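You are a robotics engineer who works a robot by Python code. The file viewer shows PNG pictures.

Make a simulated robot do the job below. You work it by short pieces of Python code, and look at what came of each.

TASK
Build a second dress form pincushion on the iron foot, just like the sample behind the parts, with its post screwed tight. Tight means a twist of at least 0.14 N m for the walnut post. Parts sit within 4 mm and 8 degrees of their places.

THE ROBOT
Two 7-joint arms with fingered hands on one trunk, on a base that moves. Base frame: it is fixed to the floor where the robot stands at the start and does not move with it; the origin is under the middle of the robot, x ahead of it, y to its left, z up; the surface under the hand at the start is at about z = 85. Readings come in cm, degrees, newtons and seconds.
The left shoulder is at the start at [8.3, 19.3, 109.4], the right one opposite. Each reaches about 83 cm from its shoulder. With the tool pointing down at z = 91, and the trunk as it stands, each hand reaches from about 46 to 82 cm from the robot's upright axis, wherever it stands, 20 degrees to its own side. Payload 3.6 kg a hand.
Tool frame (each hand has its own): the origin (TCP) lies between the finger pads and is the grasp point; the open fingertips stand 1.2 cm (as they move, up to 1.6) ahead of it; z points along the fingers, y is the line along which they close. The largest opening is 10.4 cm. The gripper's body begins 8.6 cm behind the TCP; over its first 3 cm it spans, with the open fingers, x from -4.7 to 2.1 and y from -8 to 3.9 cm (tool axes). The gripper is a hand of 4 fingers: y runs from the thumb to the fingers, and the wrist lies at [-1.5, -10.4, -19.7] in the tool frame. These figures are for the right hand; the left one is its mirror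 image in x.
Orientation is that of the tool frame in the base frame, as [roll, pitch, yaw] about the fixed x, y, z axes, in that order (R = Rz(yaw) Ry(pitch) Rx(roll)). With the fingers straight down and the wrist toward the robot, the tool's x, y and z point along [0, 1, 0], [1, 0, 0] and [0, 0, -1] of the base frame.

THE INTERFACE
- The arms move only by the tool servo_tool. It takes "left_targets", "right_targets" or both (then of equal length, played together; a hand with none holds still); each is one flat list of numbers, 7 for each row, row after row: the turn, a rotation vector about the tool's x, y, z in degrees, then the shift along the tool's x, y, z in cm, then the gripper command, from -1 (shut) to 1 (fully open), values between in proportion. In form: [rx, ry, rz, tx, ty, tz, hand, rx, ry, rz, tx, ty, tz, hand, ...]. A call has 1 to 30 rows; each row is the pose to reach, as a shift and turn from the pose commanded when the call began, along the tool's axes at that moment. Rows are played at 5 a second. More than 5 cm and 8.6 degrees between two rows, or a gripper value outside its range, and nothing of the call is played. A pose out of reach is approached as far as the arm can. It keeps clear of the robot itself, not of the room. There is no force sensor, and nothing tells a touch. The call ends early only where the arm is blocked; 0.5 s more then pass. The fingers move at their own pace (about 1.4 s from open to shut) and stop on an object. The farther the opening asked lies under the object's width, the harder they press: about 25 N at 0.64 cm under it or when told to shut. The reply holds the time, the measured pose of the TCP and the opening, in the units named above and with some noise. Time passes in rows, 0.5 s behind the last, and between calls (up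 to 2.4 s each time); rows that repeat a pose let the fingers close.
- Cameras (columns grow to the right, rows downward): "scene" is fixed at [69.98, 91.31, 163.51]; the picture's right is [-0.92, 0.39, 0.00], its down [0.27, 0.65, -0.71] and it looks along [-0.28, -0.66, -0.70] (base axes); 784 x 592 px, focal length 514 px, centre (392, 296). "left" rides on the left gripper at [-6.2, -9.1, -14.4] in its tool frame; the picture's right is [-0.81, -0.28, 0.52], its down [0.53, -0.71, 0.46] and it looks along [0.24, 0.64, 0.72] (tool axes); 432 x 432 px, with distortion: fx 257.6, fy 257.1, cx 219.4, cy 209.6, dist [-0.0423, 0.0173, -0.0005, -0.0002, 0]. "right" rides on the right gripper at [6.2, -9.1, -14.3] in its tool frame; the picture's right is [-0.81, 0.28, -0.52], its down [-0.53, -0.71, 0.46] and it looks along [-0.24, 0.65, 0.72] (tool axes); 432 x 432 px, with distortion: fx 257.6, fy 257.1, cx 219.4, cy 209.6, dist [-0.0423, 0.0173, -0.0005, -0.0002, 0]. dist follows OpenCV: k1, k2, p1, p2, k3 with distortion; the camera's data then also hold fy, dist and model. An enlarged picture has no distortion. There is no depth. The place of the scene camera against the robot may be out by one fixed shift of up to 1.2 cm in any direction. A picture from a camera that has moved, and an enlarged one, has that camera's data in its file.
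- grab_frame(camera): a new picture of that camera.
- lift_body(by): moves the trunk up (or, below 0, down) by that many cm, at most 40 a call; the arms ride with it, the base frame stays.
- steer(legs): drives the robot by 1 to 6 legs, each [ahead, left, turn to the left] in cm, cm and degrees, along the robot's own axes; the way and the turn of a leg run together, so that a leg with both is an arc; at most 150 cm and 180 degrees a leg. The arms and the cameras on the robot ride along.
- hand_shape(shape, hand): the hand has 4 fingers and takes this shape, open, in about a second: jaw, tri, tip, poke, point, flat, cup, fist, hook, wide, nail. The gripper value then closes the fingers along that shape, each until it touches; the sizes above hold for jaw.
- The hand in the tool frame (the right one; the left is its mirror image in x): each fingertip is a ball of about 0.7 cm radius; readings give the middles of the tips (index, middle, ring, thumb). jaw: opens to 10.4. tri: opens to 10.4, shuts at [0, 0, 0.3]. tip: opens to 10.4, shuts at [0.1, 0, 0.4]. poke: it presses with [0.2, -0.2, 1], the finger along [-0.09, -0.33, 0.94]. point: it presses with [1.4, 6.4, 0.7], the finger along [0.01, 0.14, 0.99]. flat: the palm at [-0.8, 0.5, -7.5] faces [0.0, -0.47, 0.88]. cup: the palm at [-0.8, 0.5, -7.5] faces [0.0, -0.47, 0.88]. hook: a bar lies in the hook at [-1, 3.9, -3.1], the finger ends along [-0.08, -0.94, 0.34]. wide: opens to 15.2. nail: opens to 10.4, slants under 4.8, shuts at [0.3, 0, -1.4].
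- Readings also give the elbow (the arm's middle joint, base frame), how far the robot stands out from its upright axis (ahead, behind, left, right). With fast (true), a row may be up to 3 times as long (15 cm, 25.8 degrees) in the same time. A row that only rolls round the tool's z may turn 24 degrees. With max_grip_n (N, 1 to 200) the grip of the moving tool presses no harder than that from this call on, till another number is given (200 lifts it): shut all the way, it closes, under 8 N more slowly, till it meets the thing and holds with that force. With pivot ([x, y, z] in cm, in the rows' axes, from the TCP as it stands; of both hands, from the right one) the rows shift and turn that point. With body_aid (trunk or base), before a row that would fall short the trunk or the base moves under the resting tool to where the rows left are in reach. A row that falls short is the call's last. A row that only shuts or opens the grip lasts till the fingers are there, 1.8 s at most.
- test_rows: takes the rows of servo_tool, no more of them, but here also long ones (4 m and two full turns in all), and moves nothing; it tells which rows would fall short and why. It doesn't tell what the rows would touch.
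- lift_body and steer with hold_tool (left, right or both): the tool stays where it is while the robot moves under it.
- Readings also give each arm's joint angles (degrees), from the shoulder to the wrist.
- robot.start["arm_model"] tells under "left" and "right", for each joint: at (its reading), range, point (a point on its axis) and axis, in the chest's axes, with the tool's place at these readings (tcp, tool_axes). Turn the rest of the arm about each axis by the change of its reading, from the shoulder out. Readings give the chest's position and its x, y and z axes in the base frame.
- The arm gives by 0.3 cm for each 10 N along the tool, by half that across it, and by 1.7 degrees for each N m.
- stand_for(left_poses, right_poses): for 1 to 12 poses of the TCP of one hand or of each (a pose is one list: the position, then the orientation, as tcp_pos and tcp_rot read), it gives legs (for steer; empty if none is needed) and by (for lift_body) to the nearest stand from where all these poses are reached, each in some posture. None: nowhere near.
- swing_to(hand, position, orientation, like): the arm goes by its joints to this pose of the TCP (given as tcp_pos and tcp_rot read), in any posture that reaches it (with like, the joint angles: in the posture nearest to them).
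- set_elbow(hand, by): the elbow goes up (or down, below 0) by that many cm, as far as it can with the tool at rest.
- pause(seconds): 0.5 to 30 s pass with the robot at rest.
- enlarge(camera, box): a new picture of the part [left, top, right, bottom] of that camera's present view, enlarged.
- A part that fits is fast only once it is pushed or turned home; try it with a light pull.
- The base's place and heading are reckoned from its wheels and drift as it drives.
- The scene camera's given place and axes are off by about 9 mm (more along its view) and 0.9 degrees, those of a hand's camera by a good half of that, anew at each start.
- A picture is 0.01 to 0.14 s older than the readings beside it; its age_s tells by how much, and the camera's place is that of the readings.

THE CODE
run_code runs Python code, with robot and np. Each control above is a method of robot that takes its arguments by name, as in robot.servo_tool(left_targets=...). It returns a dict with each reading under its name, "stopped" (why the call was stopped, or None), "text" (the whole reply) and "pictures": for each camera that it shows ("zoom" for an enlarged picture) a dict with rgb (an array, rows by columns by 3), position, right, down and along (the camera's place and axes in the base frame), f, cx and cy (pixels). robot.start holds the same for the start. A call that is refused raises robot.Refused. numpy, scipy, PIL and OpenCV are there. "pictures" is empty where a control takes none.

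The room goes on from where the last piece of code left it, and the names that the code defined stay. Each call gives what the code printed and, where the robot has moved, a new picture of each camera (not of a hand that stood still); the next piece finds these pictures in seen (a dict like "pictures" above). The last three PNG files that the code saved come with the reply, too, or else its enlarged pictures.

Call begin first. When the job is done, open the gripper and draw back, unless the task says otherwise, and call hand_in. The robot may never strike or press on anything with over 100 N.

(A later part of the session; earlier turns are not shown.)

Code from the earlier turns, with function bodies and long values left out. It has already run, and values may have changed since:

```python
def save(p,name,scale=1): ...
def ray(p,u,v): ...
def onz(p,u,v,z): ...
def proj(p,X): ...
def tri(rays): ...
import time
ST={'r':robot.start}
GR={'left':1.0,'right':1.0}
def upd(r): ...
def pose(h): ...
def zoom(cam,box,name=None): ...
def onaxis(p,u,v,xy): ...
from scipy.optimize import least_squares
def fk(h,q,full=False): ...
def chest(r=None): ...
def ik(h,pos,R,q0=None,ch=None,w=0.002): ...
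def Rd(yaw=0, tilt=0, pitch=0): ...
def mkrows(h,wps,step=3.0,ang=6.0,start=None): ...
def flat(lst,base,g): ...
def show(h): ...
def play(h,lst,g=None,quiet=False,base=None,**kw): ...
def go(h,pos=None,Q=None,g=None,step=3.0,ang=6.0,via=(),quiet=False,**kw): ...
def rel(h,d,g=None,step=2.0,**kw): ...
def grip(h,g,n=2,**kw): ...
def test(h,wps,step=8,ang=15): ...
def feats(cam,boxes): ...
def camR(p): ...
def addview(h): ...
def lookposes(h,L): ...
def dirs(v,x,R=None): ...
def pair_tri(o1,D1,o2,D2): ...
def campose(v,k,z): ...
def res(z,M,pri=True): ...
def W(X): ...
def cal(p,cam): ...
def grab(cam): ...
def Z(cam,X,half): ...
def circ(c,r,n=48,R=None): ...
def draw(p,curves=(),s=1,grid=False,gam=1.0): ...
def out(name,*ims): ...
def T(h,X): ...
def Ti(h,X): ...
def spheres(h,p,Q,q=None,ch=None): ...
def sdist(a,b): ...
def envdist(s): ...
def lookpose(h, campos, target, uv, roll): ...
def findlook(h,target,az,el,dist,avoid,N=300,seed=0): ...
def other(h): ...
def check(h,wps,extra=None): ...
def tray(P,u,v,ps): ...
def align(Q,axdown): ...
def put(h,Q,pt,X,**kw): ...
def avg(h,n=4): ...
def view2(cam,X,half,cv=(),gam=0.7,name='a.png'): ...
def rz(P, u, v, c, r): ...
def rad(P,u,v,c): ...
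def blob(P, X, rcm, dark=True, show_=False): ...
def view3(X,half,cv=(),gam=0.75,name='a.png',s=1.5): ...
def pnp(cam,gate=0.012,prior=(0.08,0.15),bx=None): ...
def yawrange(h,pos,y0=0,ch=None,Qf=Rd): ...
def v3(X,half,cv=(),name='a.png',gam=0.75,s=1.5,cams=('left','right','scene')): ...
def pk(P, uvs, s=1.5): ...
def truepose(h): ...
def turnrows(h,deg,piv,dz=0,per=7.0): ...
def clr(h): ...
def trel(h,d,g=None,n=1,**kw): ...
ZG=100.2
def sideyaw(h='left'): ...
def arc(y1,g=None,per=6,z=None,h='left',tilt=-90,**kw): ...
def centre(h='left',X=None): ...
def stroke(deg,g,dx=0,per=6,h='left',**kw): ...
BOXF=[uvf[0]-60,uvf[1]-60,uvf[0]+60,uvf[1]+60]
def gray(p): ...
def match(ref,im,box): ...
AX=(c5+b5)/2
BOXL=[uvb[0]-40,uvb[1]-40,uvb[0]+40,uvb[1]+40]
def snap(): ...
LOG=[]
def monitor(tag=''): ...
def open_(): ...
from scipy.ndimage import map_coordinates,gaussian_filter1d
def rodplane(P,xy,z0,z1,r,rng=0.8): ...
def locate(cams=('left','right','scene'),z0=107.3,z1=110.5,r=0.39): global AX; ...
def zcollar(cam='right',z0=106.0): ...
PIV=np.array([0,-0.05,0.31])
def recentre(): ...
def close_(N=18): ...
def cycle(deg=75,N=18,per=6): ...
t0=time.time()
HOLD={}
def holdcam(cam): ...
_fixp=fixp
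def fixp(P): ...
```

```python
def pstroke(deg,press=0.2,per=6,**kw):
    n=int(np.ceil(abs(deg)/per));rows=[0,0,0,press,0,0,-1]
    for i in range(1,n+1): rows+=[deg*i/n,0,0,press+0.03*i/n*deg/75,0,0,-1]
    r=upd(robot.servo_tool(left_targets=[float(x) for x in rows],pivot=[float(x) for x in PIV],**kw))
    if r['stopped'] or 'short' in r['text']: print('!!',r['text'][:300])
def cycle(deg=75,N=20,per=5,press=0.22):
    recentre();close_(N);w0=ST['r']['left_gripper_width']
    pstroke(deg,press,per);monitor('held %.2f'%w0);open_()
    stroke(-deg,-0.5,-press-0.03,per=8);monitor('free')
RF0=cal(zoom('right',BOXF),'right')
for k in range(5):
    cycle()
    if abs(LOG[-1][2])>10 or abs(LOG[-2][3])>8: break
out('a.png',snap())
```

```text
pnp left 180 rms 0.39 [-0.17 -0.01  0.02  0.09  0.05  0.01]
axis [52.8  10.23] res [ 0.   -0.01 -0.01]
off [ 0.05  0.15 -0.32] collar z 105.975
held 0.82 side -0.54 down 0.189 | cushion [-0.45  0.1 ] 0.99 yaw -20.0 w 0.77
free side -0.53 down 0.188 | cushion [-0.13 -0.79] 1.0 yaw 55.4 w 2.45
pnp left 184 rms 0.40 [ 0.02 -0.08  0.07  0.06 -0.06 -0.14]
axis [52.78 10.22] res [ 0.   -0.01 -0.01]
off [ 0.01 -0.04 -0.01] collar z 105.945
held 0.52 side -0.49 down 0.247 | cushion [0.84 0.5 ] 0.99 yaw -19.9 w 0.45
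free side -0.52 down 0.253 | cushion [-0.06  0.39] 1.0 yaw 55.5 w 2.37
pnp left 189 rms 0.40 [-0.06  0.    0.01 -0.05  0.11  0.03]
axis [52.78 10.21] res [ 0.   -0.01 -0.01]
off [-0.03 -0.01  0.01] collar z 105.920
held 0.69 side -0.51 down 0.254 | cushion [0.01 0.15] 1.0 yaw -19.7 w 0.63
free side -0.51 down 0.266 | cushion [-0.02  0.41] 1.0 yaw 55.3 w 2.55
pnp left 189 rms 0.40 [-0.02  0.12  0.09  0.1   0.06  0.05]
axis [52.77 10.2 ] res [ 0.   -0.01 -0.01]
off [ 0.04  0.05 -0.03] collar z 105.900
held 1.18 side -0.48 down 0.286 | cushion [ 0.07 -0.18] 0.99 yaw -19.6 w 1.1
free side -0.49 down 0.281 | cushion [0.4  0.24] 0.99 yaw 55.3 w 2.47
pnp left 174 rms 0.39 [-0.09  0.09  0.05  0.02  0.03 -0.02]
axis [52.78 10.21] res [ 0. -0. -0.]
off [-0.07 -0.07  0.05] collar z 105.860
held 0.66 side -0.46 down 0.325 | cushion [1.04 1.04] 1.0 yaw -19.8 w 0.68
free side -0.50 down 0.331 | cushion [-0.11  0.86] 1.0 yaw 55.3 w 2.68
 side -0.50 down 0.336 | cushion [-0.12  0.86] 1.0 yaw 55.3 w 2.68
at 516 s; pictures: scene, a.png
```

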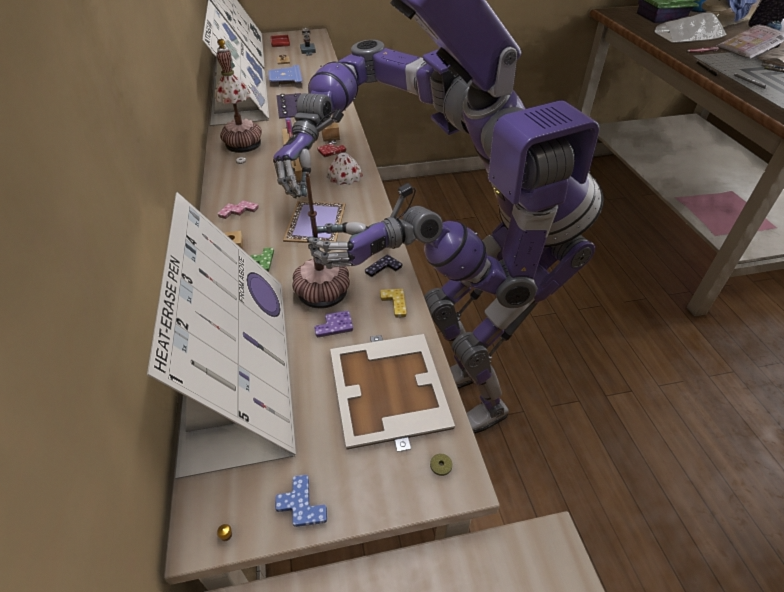

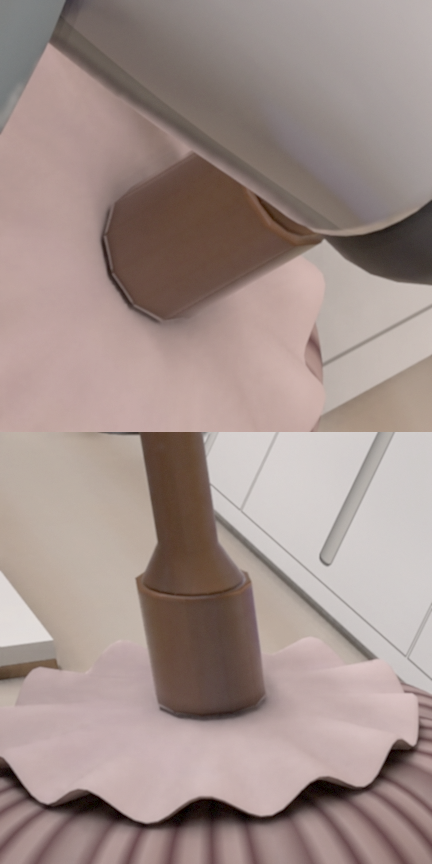

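```python
def stepcycle(n=5,deg=15,N=20,press=0.22,name='a.png'):
    recentre();close_(N);trel('left',[press,0,0]);x0=LOG[-1][2];ims=[];tot=0
    def sn(): return draw(zoom('left',BOXL),gam=0.6)[130:380,50:300]
    ims.append(sn())
    for k in range(n):
        stroke(deg,-1,0.005,per=4);tot+=deg;monitor('held %d'%tot);ims.append(sn())
        if abs(LOG[-1][2]-x0)>6: break
    open_();monitor('open')
    stroke(-tot,-0.5,-press-0.02,per=8);monitor('free');out(name,*ims);return tot
stepcycle(name='a.png')
if abs(LOG[-1][2])<5: stepcycle(name='b.png')
```

```text
pnp left 193 rms 0.40 [-0.05  0.01  0.01  0.02  0.08 -0.08]
axis [52.77 10.22] res [ 0.   -0.01 -0.01]
off [ 0.02  0.04 -0.04] collar z 105.850
left [52.74, 10.24, 100.01] [40.1, 89.4, 5.3] w 0.88 q [30.0, 6.4, -18.4, 138.5, -27.8, -49.7, 114.4] stop None
held 15 side -0.49 down 0.322 | cushion [0.58 0.66] 0.99 yaw 40.2 w 0.86
held 30 side -0.47 down 0.335 | cushion [0.8  0.84] 0.99 yaw 25.2 w 0.86
held 45 side -0.46 down 0.353 | cushion [1.2 0.7] 0.99 yaw 10.1 w 0.87
held 60 side -0.47 down 0.341 | cushion [0.59 0.79] 0.99 yaw -4.6 w 0.87
held 75 side -0.43 down 0.367 | cushion [1.93 0.94] 0.99 yaw -20.0 w 0.87
open side -0.49 down 0.343 | cushion [0.26 0.85] 0.99 yaw -19.9 w 2.72
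free side -0.50 down 0.311 | cushion [ 0.29 -0.11] 1.0 yaw 55.2 w 2.73
pnp left 184 rms 0.40 [ 0.01 -0.01  0.07  0.1   0.01  0.  ]
axis [52.78 10.21] res [ 0.   -0.01 -0.01]
off [-0.   -0.01  0.07] collar z 105.820
left [52.65, 10.28, 100.01] [57.6, 89.5, 22.8] w 0.55 q [29.8, 5.8, -18.1, 138.4, -27.4, -49.4, 113.5] stop None
held 15 side -0.48 down 0.351 | cushion [0.85 0.94] 1.0 yaw 40.2 w 0.55
held 30 side -0.48 down 0.353 | cushion [0.76 1.03] 0.99 yaw 25.3 w 0.55
held 45 side -0.49 down 0.355 | cushion [0.3  0.54] 0.99 yaw 10.2 w 0.51
held 60 side -0.46 down 0.367 | cushion [0.78 0.65] 0.99 yaw -4.7 w 0.52
held 75 side -0.46 down 0.368 | cushion [0.89 0.67] 0.99 yaw -19.7 w 0.52
open side -0.49 down 0.366 | cushion [0.26 0.9 ] 0.99 yaw -19.5 w 2.56
free side -0.50 down 0.369 | cushion [-0.26  0.47] 0.99 yaw 55.2 w 2.64
at 545 s; pictures: scene, a.png, b.png
```

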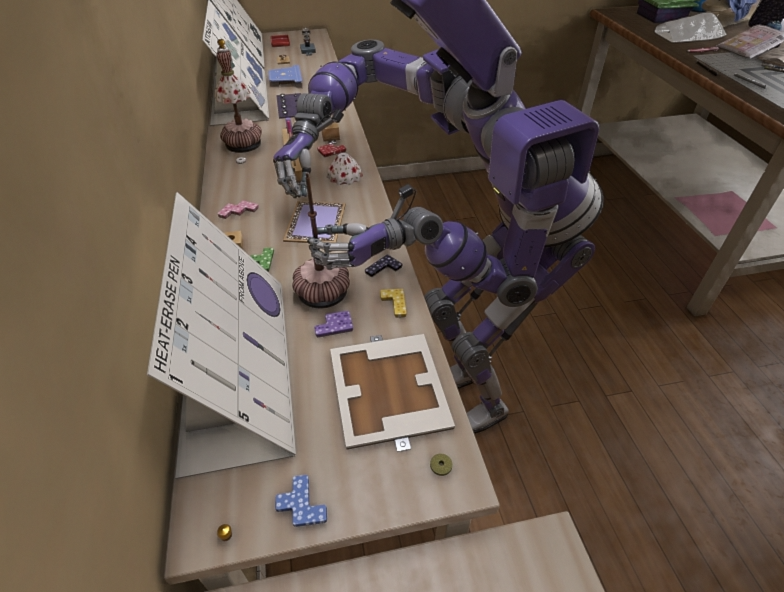

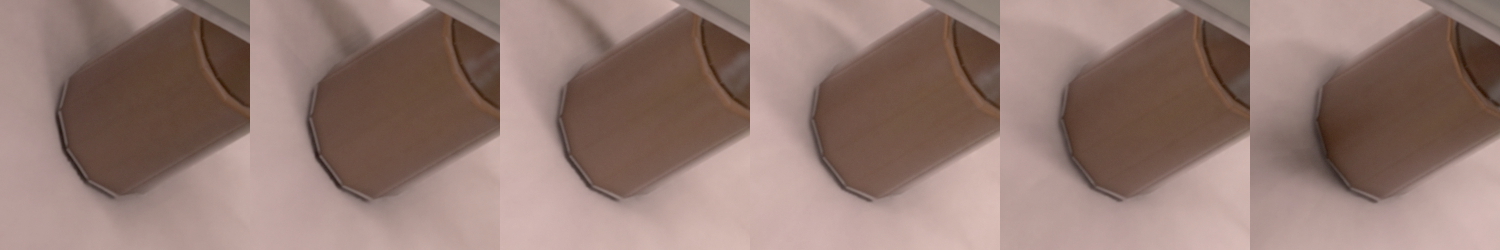

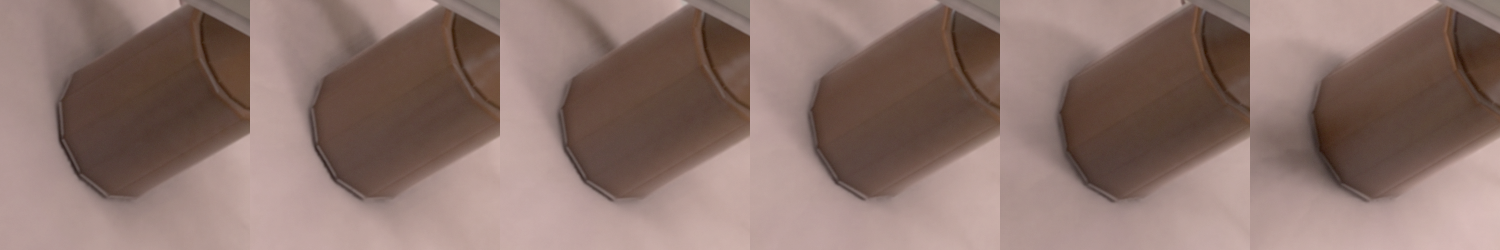

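```python
for nm in 'abc':
    tot=stepcycle(name=nm+'.png')
    if abs(LOG[-1][2])>5: break
```

```text
pnp left 192 rms 0.39 [-0.04  0.09  0.03  0.    0.1   0.11]
axis [52.77 10.2 ] res [ 0. -0. -0.]
off [-0.15  0.01 -0.01] collar z 105.795
left [52.67, 10.2, 100.11] [74.0, 89.4, 39.3] w 0.54 q [29.9, 5.0, -17.7, 138.4, -26.9, -49.3, 112.2] stop None
held 15 side -0.50 down 0.359 | cushion [0.16 0.81] 1.0 yaw 40.1 w 0.54
held 30 side -0.52 down 0.357 | cushion [-0.65  0.74] 0.99 yaw 25.0 w 0.54
held 45 side -0.52 down 0.359 | cushion [-0.88 -0.06] 1.0 yaw 10.0 w 0.52
held 60 side -0.53 down 0.342 | cushion [-3.01 -1.53] 0.99 yaw -4.9 w 0.49
held 75 side -0.49 down 0.325 | cushion [-7.25 -3.29] 0.98 yaw -19.9 w 0.49
open side -0.61 down 0.366 | cushion [-8.49  0.69] 0.98 yaw -19.9 w 2.81
free side -0.63 down 0.315 | cushion [-9.1  -1.16] 0.99 yaw 55.3 w 2.78
at 559 s; pictures: scene, a.png
```

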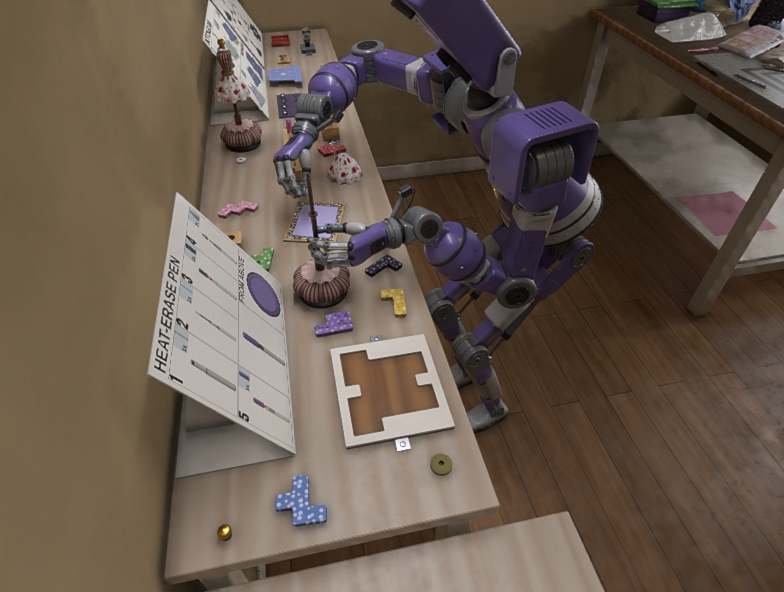

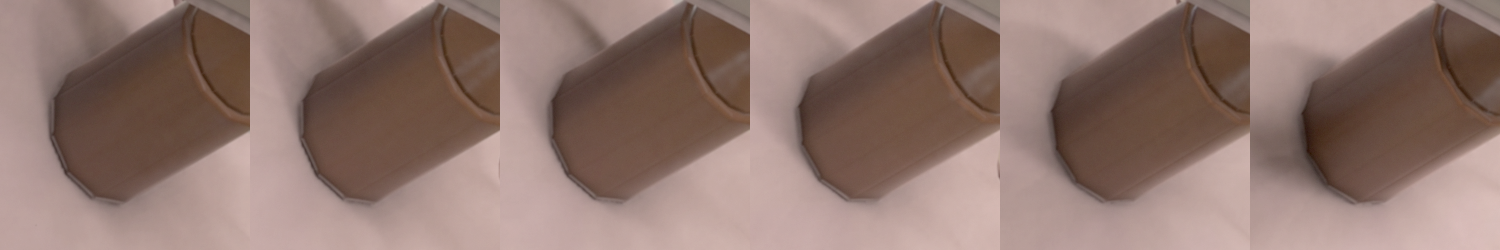

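```python
def postangle(dbg=False):
    P=fixp(Z('left',[AX[0],AX[1],92.3],1.5));v=P['position'][:2]-AX[:2];a0=np.arctan2(v[1],v[0])
    th=a0+np.radians(np.arange(-65,65.1,1.0));rs=np.arange(0.8,1.4,0.004)
    X=np.stack([AX[0]+np.cos(th)[:,None]*rs,AX[1]+np.sin(th)[:,None]*rs,91.8+0*th[:,None]*rs],-1)
    uv=proj(P,X.reshape(-1,3))-0.5;g=map_coordinates(P['rgb'][:,:,0].astype(float),[uv[:,1],uv[:,0]],order=1).reshape(len(th),-1)
    r=rs[gaussian_filter1d(g,3,axis=1,order=1).argmax(1)]
    A=np.c_[np.ones(len(th)),np.cos(th),np.sin(th),np.cos(12*th),np.sin(12*th)]
    w=least_squares(lambda w:A@w-r,np.r_[1.05,0,0,0,0],loss='soft_l1',f_scale=0.01).x
    ph=np.degrees(np.arctan2(w[4],w[3]))/12%30
    if dbg: print(w*10,(A@w-r).std());out('c.png',draw(P,[np.array([[AX[0]+w[1]+1.08*np.cos(t),AX[1]+w[2]+1.08*np.sin(t),91.8] for t in np.radians(ph+30*np.arange(13))])],s=2,gam=.6))
    return ph,np.hypot(w[3],w[4])
def cushprof():
    P=fixp(Z('right',[AX[0],AX[1],89.5],7));v=P['position'][:2]-AX[:2];a0=243
    th=np.radians(a0+np.arange(-45,45,0.2));pr=0
    for r_,z_ in [(6.0,89.4),(6.15,89.1),(6.25,88.8)]:
        uv=proj(P,np.c_[AX[0]+r_*np.cos(th),AX[1]+r_*np.sin(th),z_+0*th])-0.5
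        pr=pr+np.log(map_coordinates(P['rgb'][:,:,1].astype(float)+3,[uv[:,1],uv[:,0]],order=1))
    return pr-gaussian_filter1d(pr,25)
def cushangle():
    p=cushprof();c=[np.dot(CP0[100:350],p[100+k:350+k]) for k in range(-90,91)];return (np.argmax(c)-90)*0.2
recentre();upd(robot.pause(seconds=0.5));pnp('left');CP0=cushprof()
print(postangle(True),cushangle())
```

```text
pnp left 189 rms 0.40 [-0.03  0.01 -0.    0.06  0.04  0.01]
axis [52.67 10.29] res [ 0.   -0.01 -0.01]
off [ 0.03  0.03 -0.21] collar z 105.780
pnp left 173 rms 0.39 [-0.04 -0.03 -0.04  0.14  0.11 -0.06]
[ 9.62 -0.46  0.07  0.07  0.19] 0.018201532627345446
(np.float64(5.804307311465764), np.float64(0.02056630951603234)) 0.0
at 560 s; pictures: scene, c.png
```

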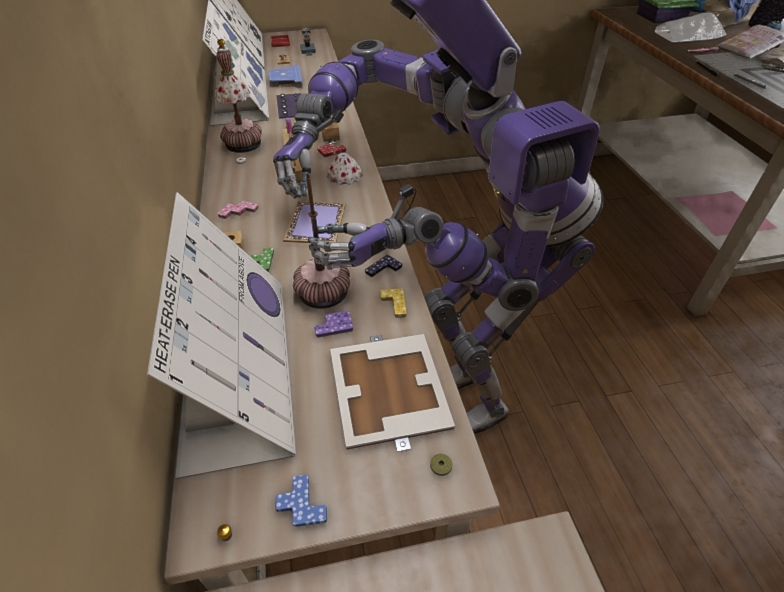

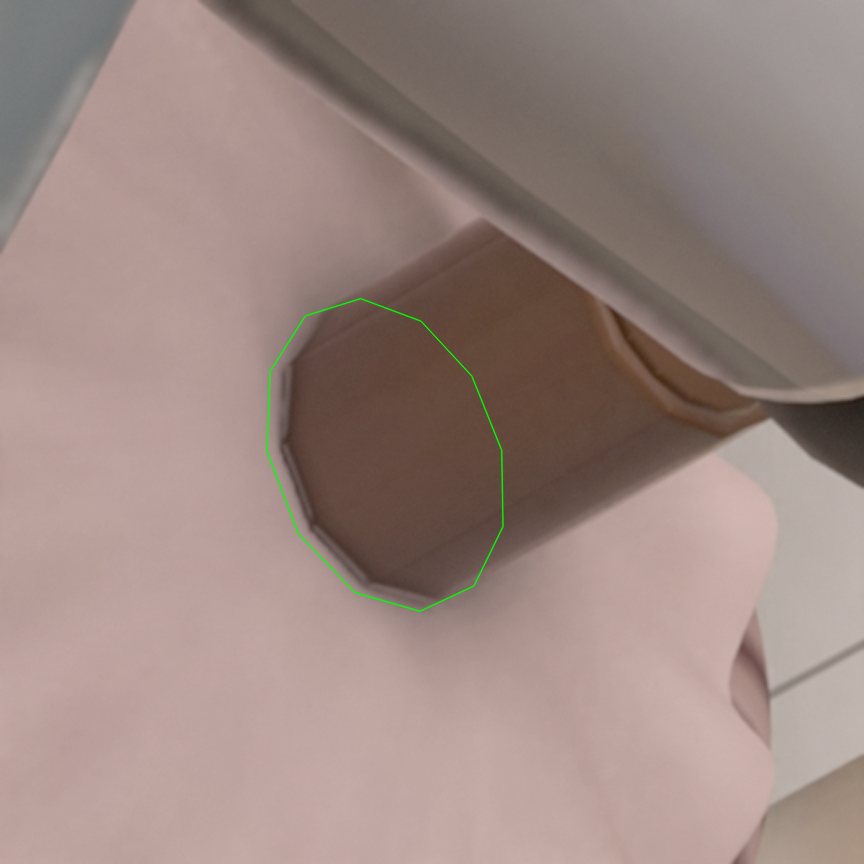

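```python
def trueyaw():
    pnp('left');p,Q=truepose('left');y=Q.apply([0,1,0]);return np.degrees(np.arctan2(y[1],y[0])),p
def meas(tag):
    y,p=trueyaw();pa=postangle();ca=cushangle();print('>>',tag,'hand %.2f'%y,p,'post %.1f (%.3f)'%pa,'cushion %.1f'%ca,'w',ST['r']['left_gripper_width']);return y,pa[0],ca
meas('free')
close_(200);meas('closed')
trel('left',[0.28,0,0]);meas('pressed')
tot=0
for k in range(5):
    stroke(8,-1,0.003,per=2);tot+=8;y,pa,ca=meas(tot)
    if abs(ca)>5: break
open_();meas('open')
```

```text
pnp left 184 rms 0.39 [-0.05 -0.03 -0.03  0.13  0.11 -0.06]
>> free hand 55.15 [ 52.46  10.53 100.25] post 5.9 (0.020) cushion 0.0 w 2.78
pnp left 187 rms 0.40 [0.   0.1  0.08 0.04 0.02 0.  ]
>> closed hand 55.23 [ 52.52  10.56 100.14] post 7.5 (0.014) cushion -0.2 w 0.37
left [52.51, 10.52, 100.08] [36.8, 89.3, 2.0] w 0.39 q [29.6, 6.3, -18.0, 138.5, -27.5, -49.1, 114.2] stop None
pnp left 204 rms 0.39 [-0.1  -0.    0.   -0.02  0.17  0.09]
>> pressed hand 55.18 [ 52.51  10.57 100.2 ] post 3.3 (0.008) cushion 0.0 w 0.39
pnp left 233 rms 0.40 [-0.    0.07  0.03  0.07 -0.1  -0.  ]
>> 8 hand 47.32 [ 52.52  10.61 100.18] post 0.2 (0.018) cushion 0.0 w 0.35
pnp left 215 rms 0.41 [-0.07 -0.04  0.08  0.01  0.02  0.45]
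>> 16 hand 39.62 [ 52.58  10.62 100.02] post 18.2 (0.016) cushion -0.2 w 0.32
pnp left 200 rms 0.40 [ 0.05  0.12  0.05 -0.06  0.12  0.08]
>> 24 hand 31.34 [ 52.62  10.64 100.03] post 13.3 (0.018) cushion -0.2 w 0.32
pnp left 183 rms 0.40 [-0.1   0.09 -0.02  0.01 -0.07  0.25]
>> 32 hand 23.78 [ 52.7   10.63 100.04] post 5.0 (0.014) cushion 0.0 w 0.32
pnp left 153 rms 0.44 [-0.14 -0.07  0.12 -0.06 -0.    0.26]
>> 40 hand 15.49 [ 52.74  10.64 100.01] post 25.5 (0.015) cushion -0.4 w 0.32
pnp left 142 rms 0.42 [-0.05  0.07  0.01  0.05  0.04  0.09]
>> open hand 15.24 [52.65 10.61 99.91] post 27.4 (0.017) cushion -0.2 w 2.5
at 571 s; pictures: scene, left, 1727_zoom.png, 1730_zoom.png, 1732_zoom.png
```

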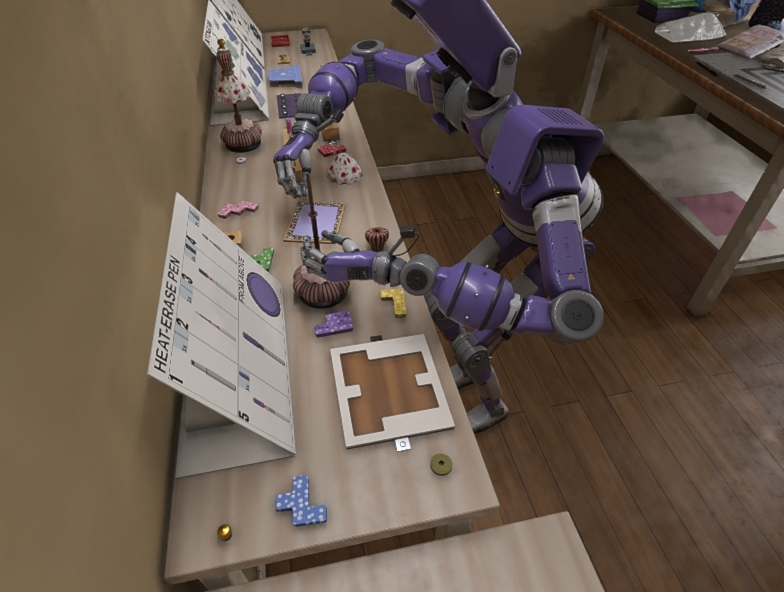

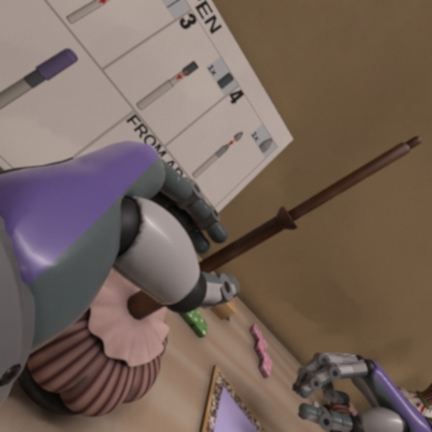

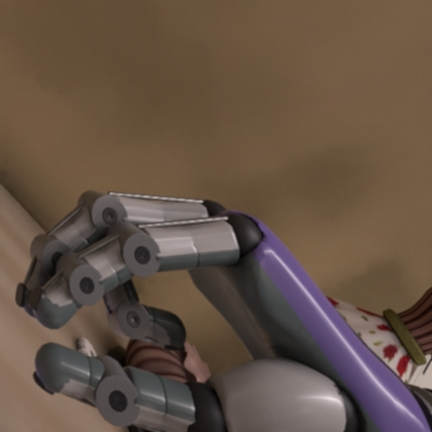

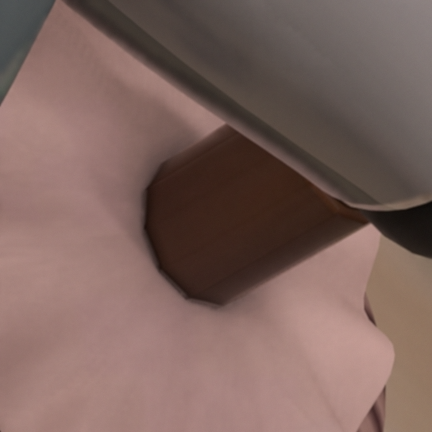

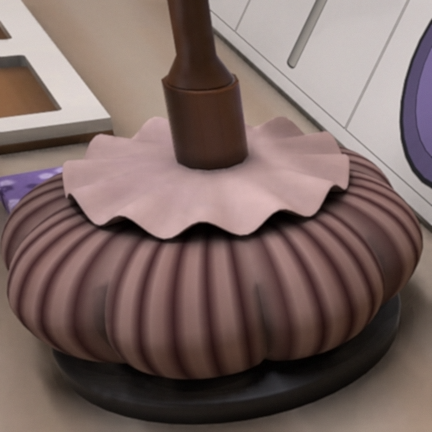

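```python
def tighten(n=7,deg=8,press=0.3):
    recentre();y,pa0,ca0=meas('free');close_(200);trel('left',[press,0,0]);tot=0;acc=0;last=pa0
    for k in range(n):
        stroke(deg,-1,0.003,per=2);tot+=deg;y,pa,ca=meas(tot)
        d=(last-pa+8)%30-8;acc+=d;last=pa;print('   post total %.1f of %d'%(acc,tot))
        if abs(ca-ca0)>4 or tot-acc>14: break
    open_();y2,pa,ca=meas('open');print('lag %.2f'%(y-y2))
    stroke(-tot,-0.5,-press,per=8)
stroke(-40,-0.5,-0.28,per=8)
tighten()
a,b=monitor();out('a.png',b['rgb'],snap())
```

```text
pnp left 184 rms 0.38 [ 0.    0.1  -0.07  0.1   0.12  0.05]
axis [52.68 10.26] res [ 0. -0. -0.]
off [ 0.03 -0.07  0.12] collar z 105.765
pnp left 194 rms 0.38 [-0.07  0.06  0.12  0.1   0.07  0.01]
>> free hand 55.17 [ 52.46  10.43 100.18] post 27.5 (0.023) cushion -0.4 w 2.5
left [52.5, 10.31, 99.95] [56.7, 89.3, 21.9] w 1.04 q [31.9, 12.8, -22.0, 138.6, -31.0, -52.9, 122.5] stop None
pnp left 202 rms 0.42 [0.03 0.06 0.02 0.11 0.06 0.24]
>> 8 hand 47.49 [ 52.48  10.45 100.08] post 20.2 (0.020) cushion 0.0 w 1.03
   post total 7.3 of 8
pnp left 203 rms 0.40 [-0.04 -0.03 -0.03  0.15 -0.01  0.3 ]
>> 16 hand 39.57 [ 52.53  10.47 100.16] post 13.9 (0.022) cushion 0.2 w 1.05
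   post total 13.6 of 16
pnp left 192 rms 0.41 [-0.06  0.02  0.12 -0.03 -0.    0.  ]
>> 24 hand 31.30 [ 52.56  10.5  100.17] post 6.5 (0.021) cushion 0.2 w 1.06
   post total 21.1 of 24
pnp left 187 rms 0.44 [-0.16 -0.03  0.13 -0.02 -0.07  0.19]
>> 32 hand 23.41 [ 52.62  10.51 100.16] post 29.1 (0.019) cushion 0.2 w 1.05
   post total 28.4 of 32
pnp left 151 rms 0.41 [-0.14 -0.12  0.01 -0.04 -0.05  0.39]
>> 40 hand 15.41 [ 52.67  10.51 100.18] post 21.0 (0.016) cushion 0.2 w 1.05
   post total 36.5 of 40
pnp left 150 rms 0.43 [-0.05  0.11  0.03  0.06  0.03  0.05]
>> 48 hand 7.23 [ 52.74  10.51 100.06] post 14.6 (0.016) cushion 0.0 w 1.05
   post total 42.9 of 48
pnp left 151 rms 0.44 [-0.06 -0.01  0.14  0.04 -0.04  0.36]
>> 56 hand -0.55 [ 52.77  10.51 100.1 ] post 6.1 (0.016) cushion 0.2 w 1.04
   post total 51.5 of 56
pnp left 155 rms 0.44 [-0.09  0.01 -0.07  0.06  0.02  0.03]
>> open hand -0.90 [52.84 10.45 99.89] post 6.1 (0.015) cushion -0.2 w 2.57
lag 0.34
 side -0.57 down 0.404 | cushion [-8.29  0.92] 0.98 yaw 55.2 w 2.53
 side -0.57 down 0.404 | cushion [-8.29  0.92] 0.98 yaw 55.2 w 2.53
at 587 s; pictures: scene, left, a.png
```

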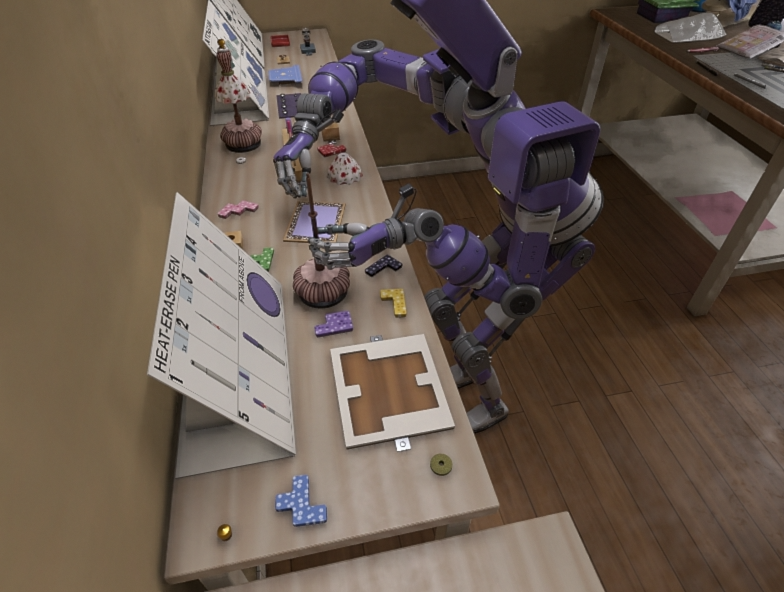

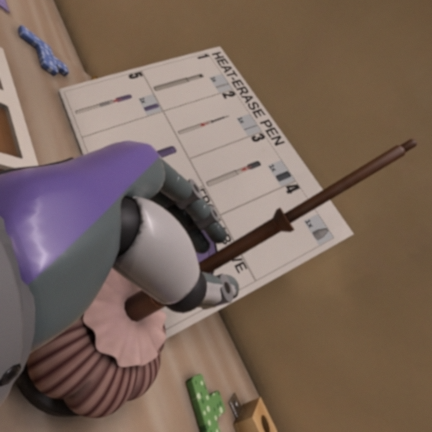

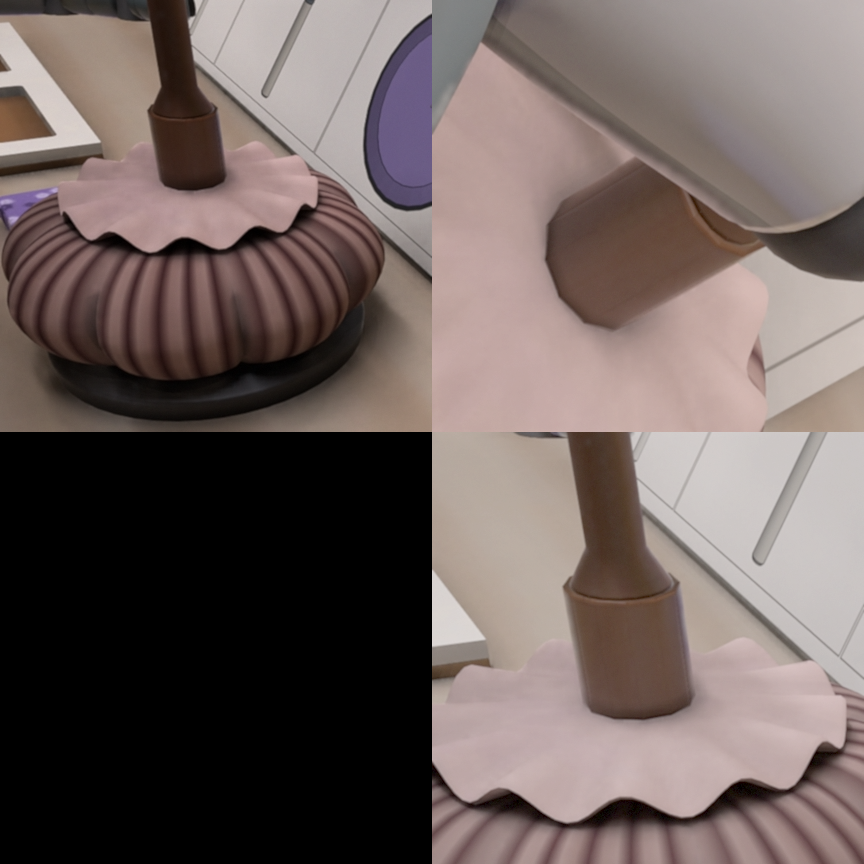

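```python
tighten(n=8)
a,b=monitor();out('a.png',b['rgb'],snap())
```

```text
pnp left 188 rms 0.40 [ 0.02  0.02  0.03  0.05  0.09 -0.  ]
axis [52.69 10.26] res [ 0.   -0.01 -0.01]
off [-0.01  0.08  0.  ] collar z 105.740
pnp left 174 rms 0.38 [-0.03  0.1   0.08  0.13  0.02  0.09]
>> free hand 55.13 [ 52.44  10.5  100.16] post 6.3 (0.017) cushion -0.4 w 2.53
left [52.54, 10.29, 100.16] [28.8, 89.4, -6.0] w 1.09 q [31.8, 12.0, -21.5, 138.7, -30.5, -52.7, 121.5] stop None
pnp left 208 rms 0.41 [ 0.08 -0.02  0.07  0.11 -0.15  0.14]
>> 8 hand 47.49 [ 52.45  10.51 100.19] post 29.4 (0.018) cushion 0.0 w 1.08
   post total 7.0 of 8
pnp left 188 rms 0.45 [ 0.06  0.    0.01  0.06 -0.05  0.1 ]
>> 16 hand 39.53 [ 52.47  10.53 100.18] post 22.9 (0.018) cushion 0.0 w 1.08
   post total 13.4 of 16
pnp left 189 rms 0.43 [-0.1   0.03 -0.08  0.06 -0.02  0.17]
>> 24 hand 31.54 [ 52.56  10.56 100.18] post 14.7 (0.017) cushion 0.2 w 1.06
   post total 21.7 of 24
pnp left 186 rms 0.44 [-0.08 -0.01 -0.03  0.06  0.    0.18]
>> 32 hand 23.47 [ 52.61  10.59 100.17] post 6.8 (0.017) cushion 0.2 w 1.06
   post total 29.5 of 32
pnp left 173 rms 0.41 [-0.07 -0.04 -0.02  0.05 -0.07  0.09]
>> 40 hand 15.25 [ 52.66  10.58 100.17] post 29.1 (0.017) cushion 0.2 w 1.07
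   post total 37.3 of 40
pnp left 147 rms 0.42 [ 0.02  0.07  0.06  0.04 -0.09  0.08]
>> 48 hand 7.20 [ 52.73  10.6  100.17] post 22.6 (0.017) cushion 0.4 w 1.07
   post total 43.7 of 48
pnp left 158 rms 0.42 [ 0.04 -0.16  0.    0.02  0.09  0.16]
>> 56 hand -0.56 [ 52.77  10.63 100.15] post 17.7 (0.017) cushion 0.2 w 1.02
   post total 48.7 of 56
pnp left 154 rms 0.42 [-0.06 -0.04  0.06  0.    0.02  0.13]
>> 64 hand -8.62 [ 52.86  10.62 100.13] post 9.8 (0.016) cushion 0.2 w 1.01
   post total 56.6 of 64
pnp left 160 rms 0.45 [0.05 0.07 0.04 0.12 0.03 0.03]
>> open hand -8.77 [52.9  10.46 99.83] post 10.1 (0.016) cushion -0.4 w 2.5
lag 0.15
 side -0.57 down 0.450 | cushion [-8.82  1.  ] 0.99 yaw 55.3 w 2.49
 side -0.57 down 0.450 | cushion [-8.82  1.  ] 0.99 yaw 55.3 w 2.49
at 604 s; pictures: scene, a.png
```

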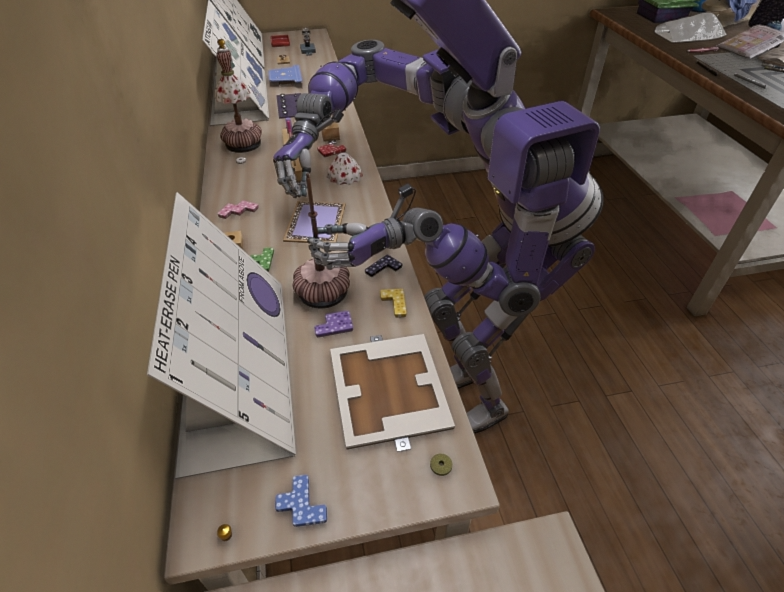

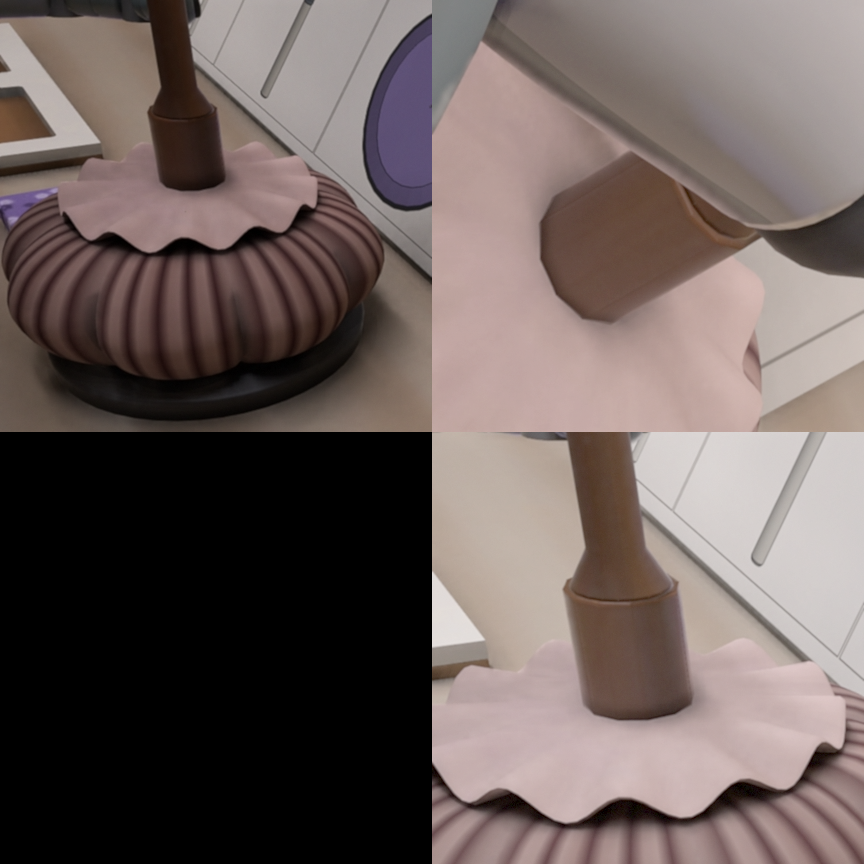

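```python
import io,contextlib
def quiet(f,*a,**k):
    s=io.StringIO()
    with contextlib.redirect_stdout(s): r=f(*a,**k)
    print('\n'.join(l for l in s.getvalue().split('\n') if l and not l.startswith('pnp ') and not l.startswith('left [')));return r
def tighten(n=7,deg=9,press=0.3):
    recentre();y,pa0,ca0=meas('free');close_(200);trel('left',[press,0,0]);tot=0;acc=0;last=pa0;stop=False
    for k in range(n):
        stroke(deg,-1,0.003,per=2.25);tot+=deg;y,pa,ca=meas(tot)
        d=(last-pa+8)%30-8;acc+=d;last=pa;print('   post total %.1f of %d'%(acc,tot))
        if abs(ca-ca0)>4 or tot-acc>16: stop=True;break
    open_();y2,pa,ca=meas('open');print('lag %.2f'%(y-y2))
    stroke(-tot,-0.5,-press,per=8);return stop
for i in range(2):
    if quiet(tighten): break
a,b=monitor();out('a.png',b['rgb'],snap())
```

```text
axis [52.71 10.27] res [ 0. -0. -0.]
off [-0.06 -0.01 -0.07] collar z 105.730
>> free hand 55.14 [ 52.47  10.49 100.22] post 11.8 (0.017) cushion -0.4 w 2.49
>> 9 hand 46.36 [ 52.44  10.53 100.14] post 6.4 (0.017) cushion -0.2 w 1.05
   post total 5.4 of 9
>> 18 hand 37.37 [ 52.48  10.59 100.13] post 3.4 (0.017) cushion -0.2 w 1.01
   post total 8.4 of 18
>> 27 hand 28.49 [ 52.56  10.62 100.18] post 27.2 (0.017) cushion 0.0 w 0.98
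   post total 14.6 of 27
>> 36 hand 19.39 [ 52.62  10.66 100.17] post 19.0 (0.017) cushion -0.2 w 0.98
   post total 22.8 of 36
>> 45 hand 10.42 [ 52.71  10.67 100.2 ] post 11.1 (0.017) cushion 0.0 w 0.99
   post total 30.6 of 45
>> 54 hand 1.86 [ 52.8   10.7  100.19] post 6.6 (0.015) cushion -0.2 w 0.98
   post total 35.1 of 54
>> open hand 1.12 [ 52.8   10.54 100.05] post 7.4 (0.016) cushion -0.6 w 2.69
lag 0.74
 side -0.56 down 0.441 | cushion [-9.03  0.68] 0.98 yaw 55.3 w 2.69
 side -0.56 down 0.441 | cushion [-9.03  0.68] 0.98 yaw 55.3 w 2.69
at 618 s; pictures: scene, a.png
```

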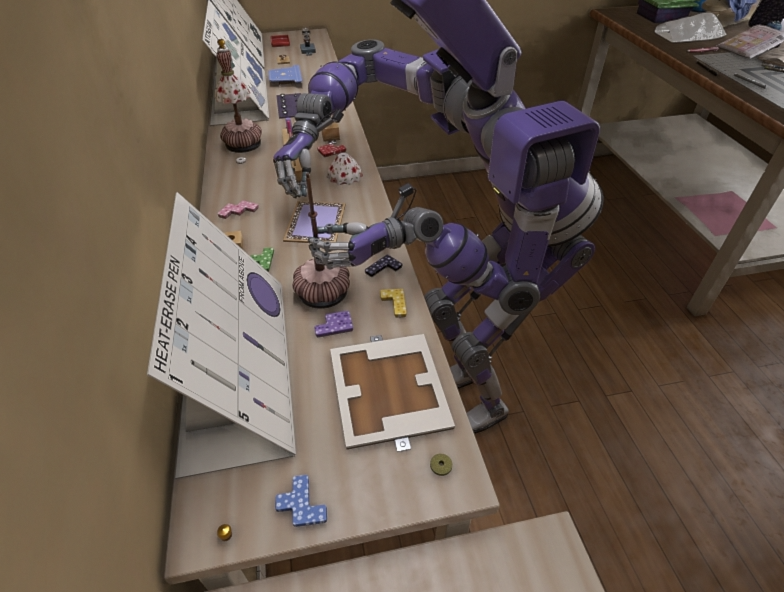

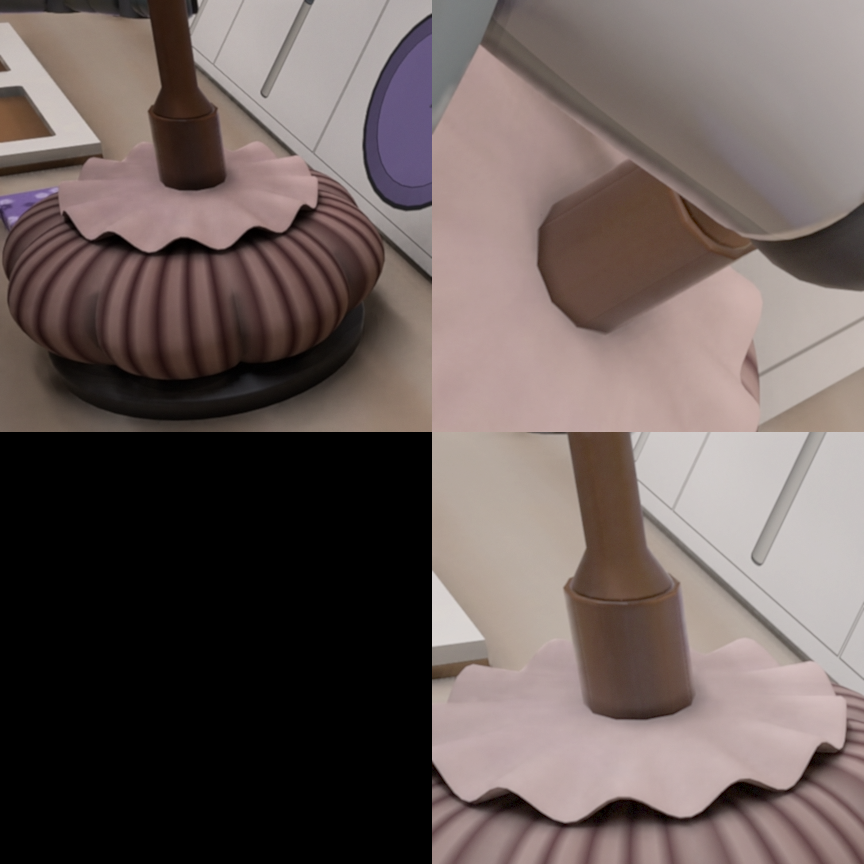

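```python
quiet(tighten)
a,b=monitor();out('a.png',b['rgb'],snap())
```

```text
axis [52.72 10.27] res [ 0. -0. -0.]
off [0.04 0.01 0.03] collar z 105.715
>> free hand 55.16 [ 52.48  10.49 100.28] post 8.3 (0.018) cushion -0.6 w 2.69
>> 9 hand 46.56 [ 52.54  10.54 100.2 ] post 7.5 (0.017) cushion -0.4 w 0.47
   post total 0.8 of 9
>> 18 hand 37.49 [ 52.61  10.58 100.21] post 7.5 (0.018) cushion -0.6 w 0.48
   post total 0.7 of 18
>> open hand 37.13 [52.61 10.57 99.9 ] post 8.5 (0.017) cushion -0.8 w 2.74
lag 0.36
 side -0.56 down 0.408 | cushion [-8.92  0.19] 0.98 yaw 55.1 w 2.55
 side -0.56 down 0.408 | cushion [-8.92  0.19] 0.98 yaw 55.1 w 2.55
at 626 s; pictures: scene, a.png
```

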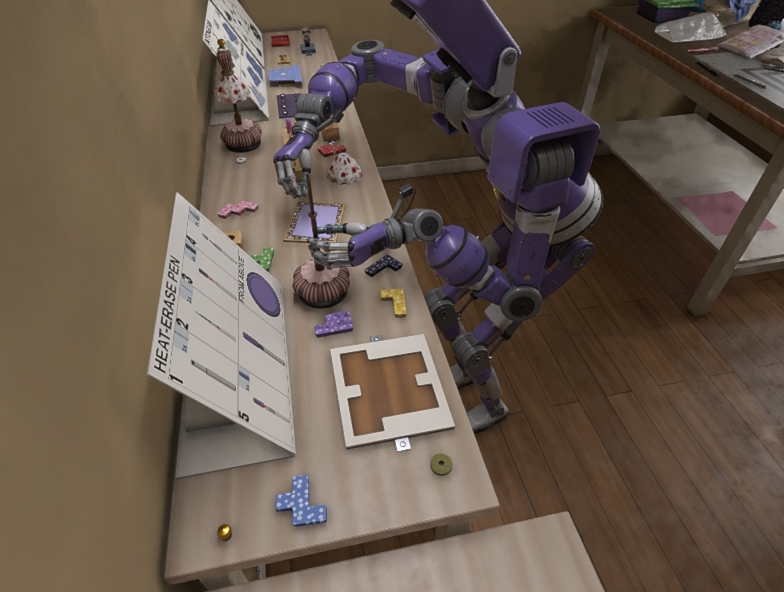

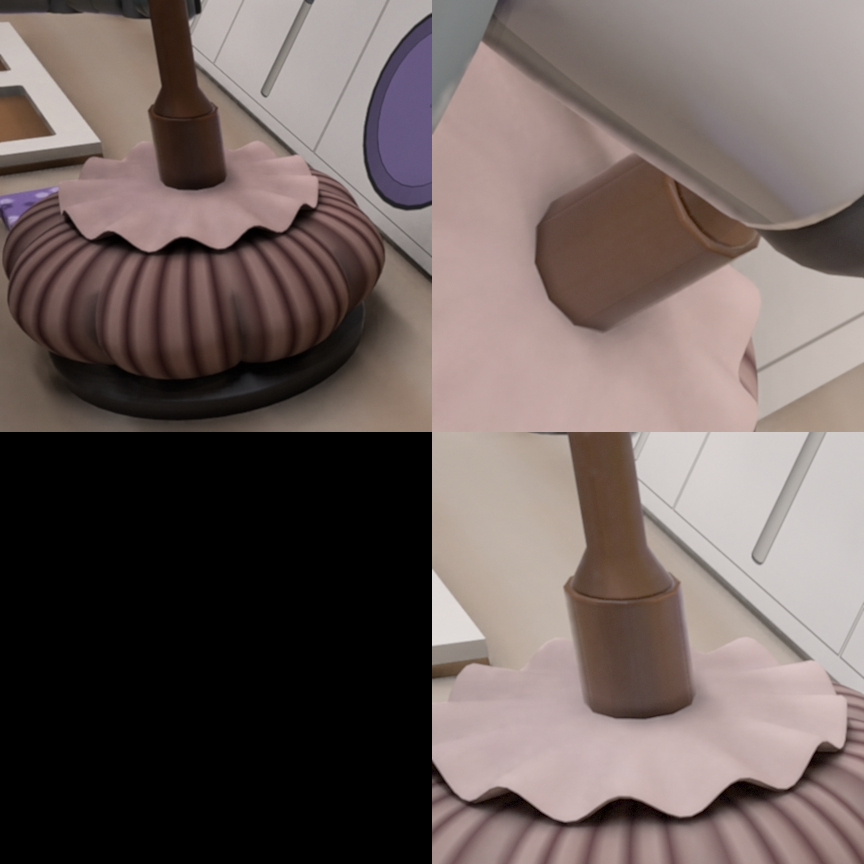

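```python
grip('left',0.0,n=1)
stroke(25,0.0,0,per=8)
trel('left',[0,0,-7],n=4);clr('left')
Qb=Rd(25,-45);PB=np.array([0,0.05,0.33]);XB=np.array([AX[0],AX[1],93.35])
pb0=XB-Qb.apply(PB)
go('left',pb0-Qb.apply([0,0,9]),Qb,step=2,ang=5);clr('left')
upd(robot.hand_shape(shape='tri',hand='left'));grip('left',-0.2,n=2)
_=test('left',[(pb0,Qb),(XB-Rd(-10,-45).apply(PB),Rd(-10,-45))])
go('left',pb0-Qb.apply([0,0,1.5]),Qb,step=1.5);clr('left')
upd(robot.pause(seconds=0.5));pnp('left')
Pb=v3(XB,4.5,[XB])
```

```text
w 5.13 [[-0.52, 3.33, 0.38], [1.16, 3.28, 0.36], [2.75, 3.31, 0.09], [-0.03, -3.34, 0.35]] None
left [49.06, 16.29, 99.97] [76.3, 89.5, 16.4] w 5.14 q [19.6, 50.7, -1.1, 137.7, 10.7, -22.7, 128.8] stop None
elbow [6.6, 43.12, 91.16] env 6.7 other 24.6
left [49.95, 16.36, 100.05] [-179.4, 44.9, 115.4] w 5.14 q [70.7, 66.6, -28.0, 138.1, 50.9, -69.6, 100.9] stop None
elbow [18.36, 47.27, 102.32] env 10.6 other 25.0
w 4.03 [[-0.93, 2.6, 0.34], [0.81, 2.78, 0.4], [2.57, -0.68, -5.6], [0.06, -2.75, 0.31]] None
5 every row is in reach
left fingertips at the last pose, as now bent (base frame): [[55.2, 9.2, 93.9], [55.6, 10.4, 92.7], [53.0, 16.3, 95.8], [50.0, 10.8, 93.4]]
left [52.18, 11.33, 94.63] [-179.6, 45.0, 115.4] w 4.09 q [69.2, 53.2, -37.1, 134.4, 35.0, -72.5, 102.1] stop None
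elbow [22.04, 43.19, 96.56] env 5.2 other 19.5
pnp left 254 rms 0.38 [-0.01  0.08 -0.04 -0.07 -0.06 -0.02]
at 637 s; pictures: scene, left, a.png
```

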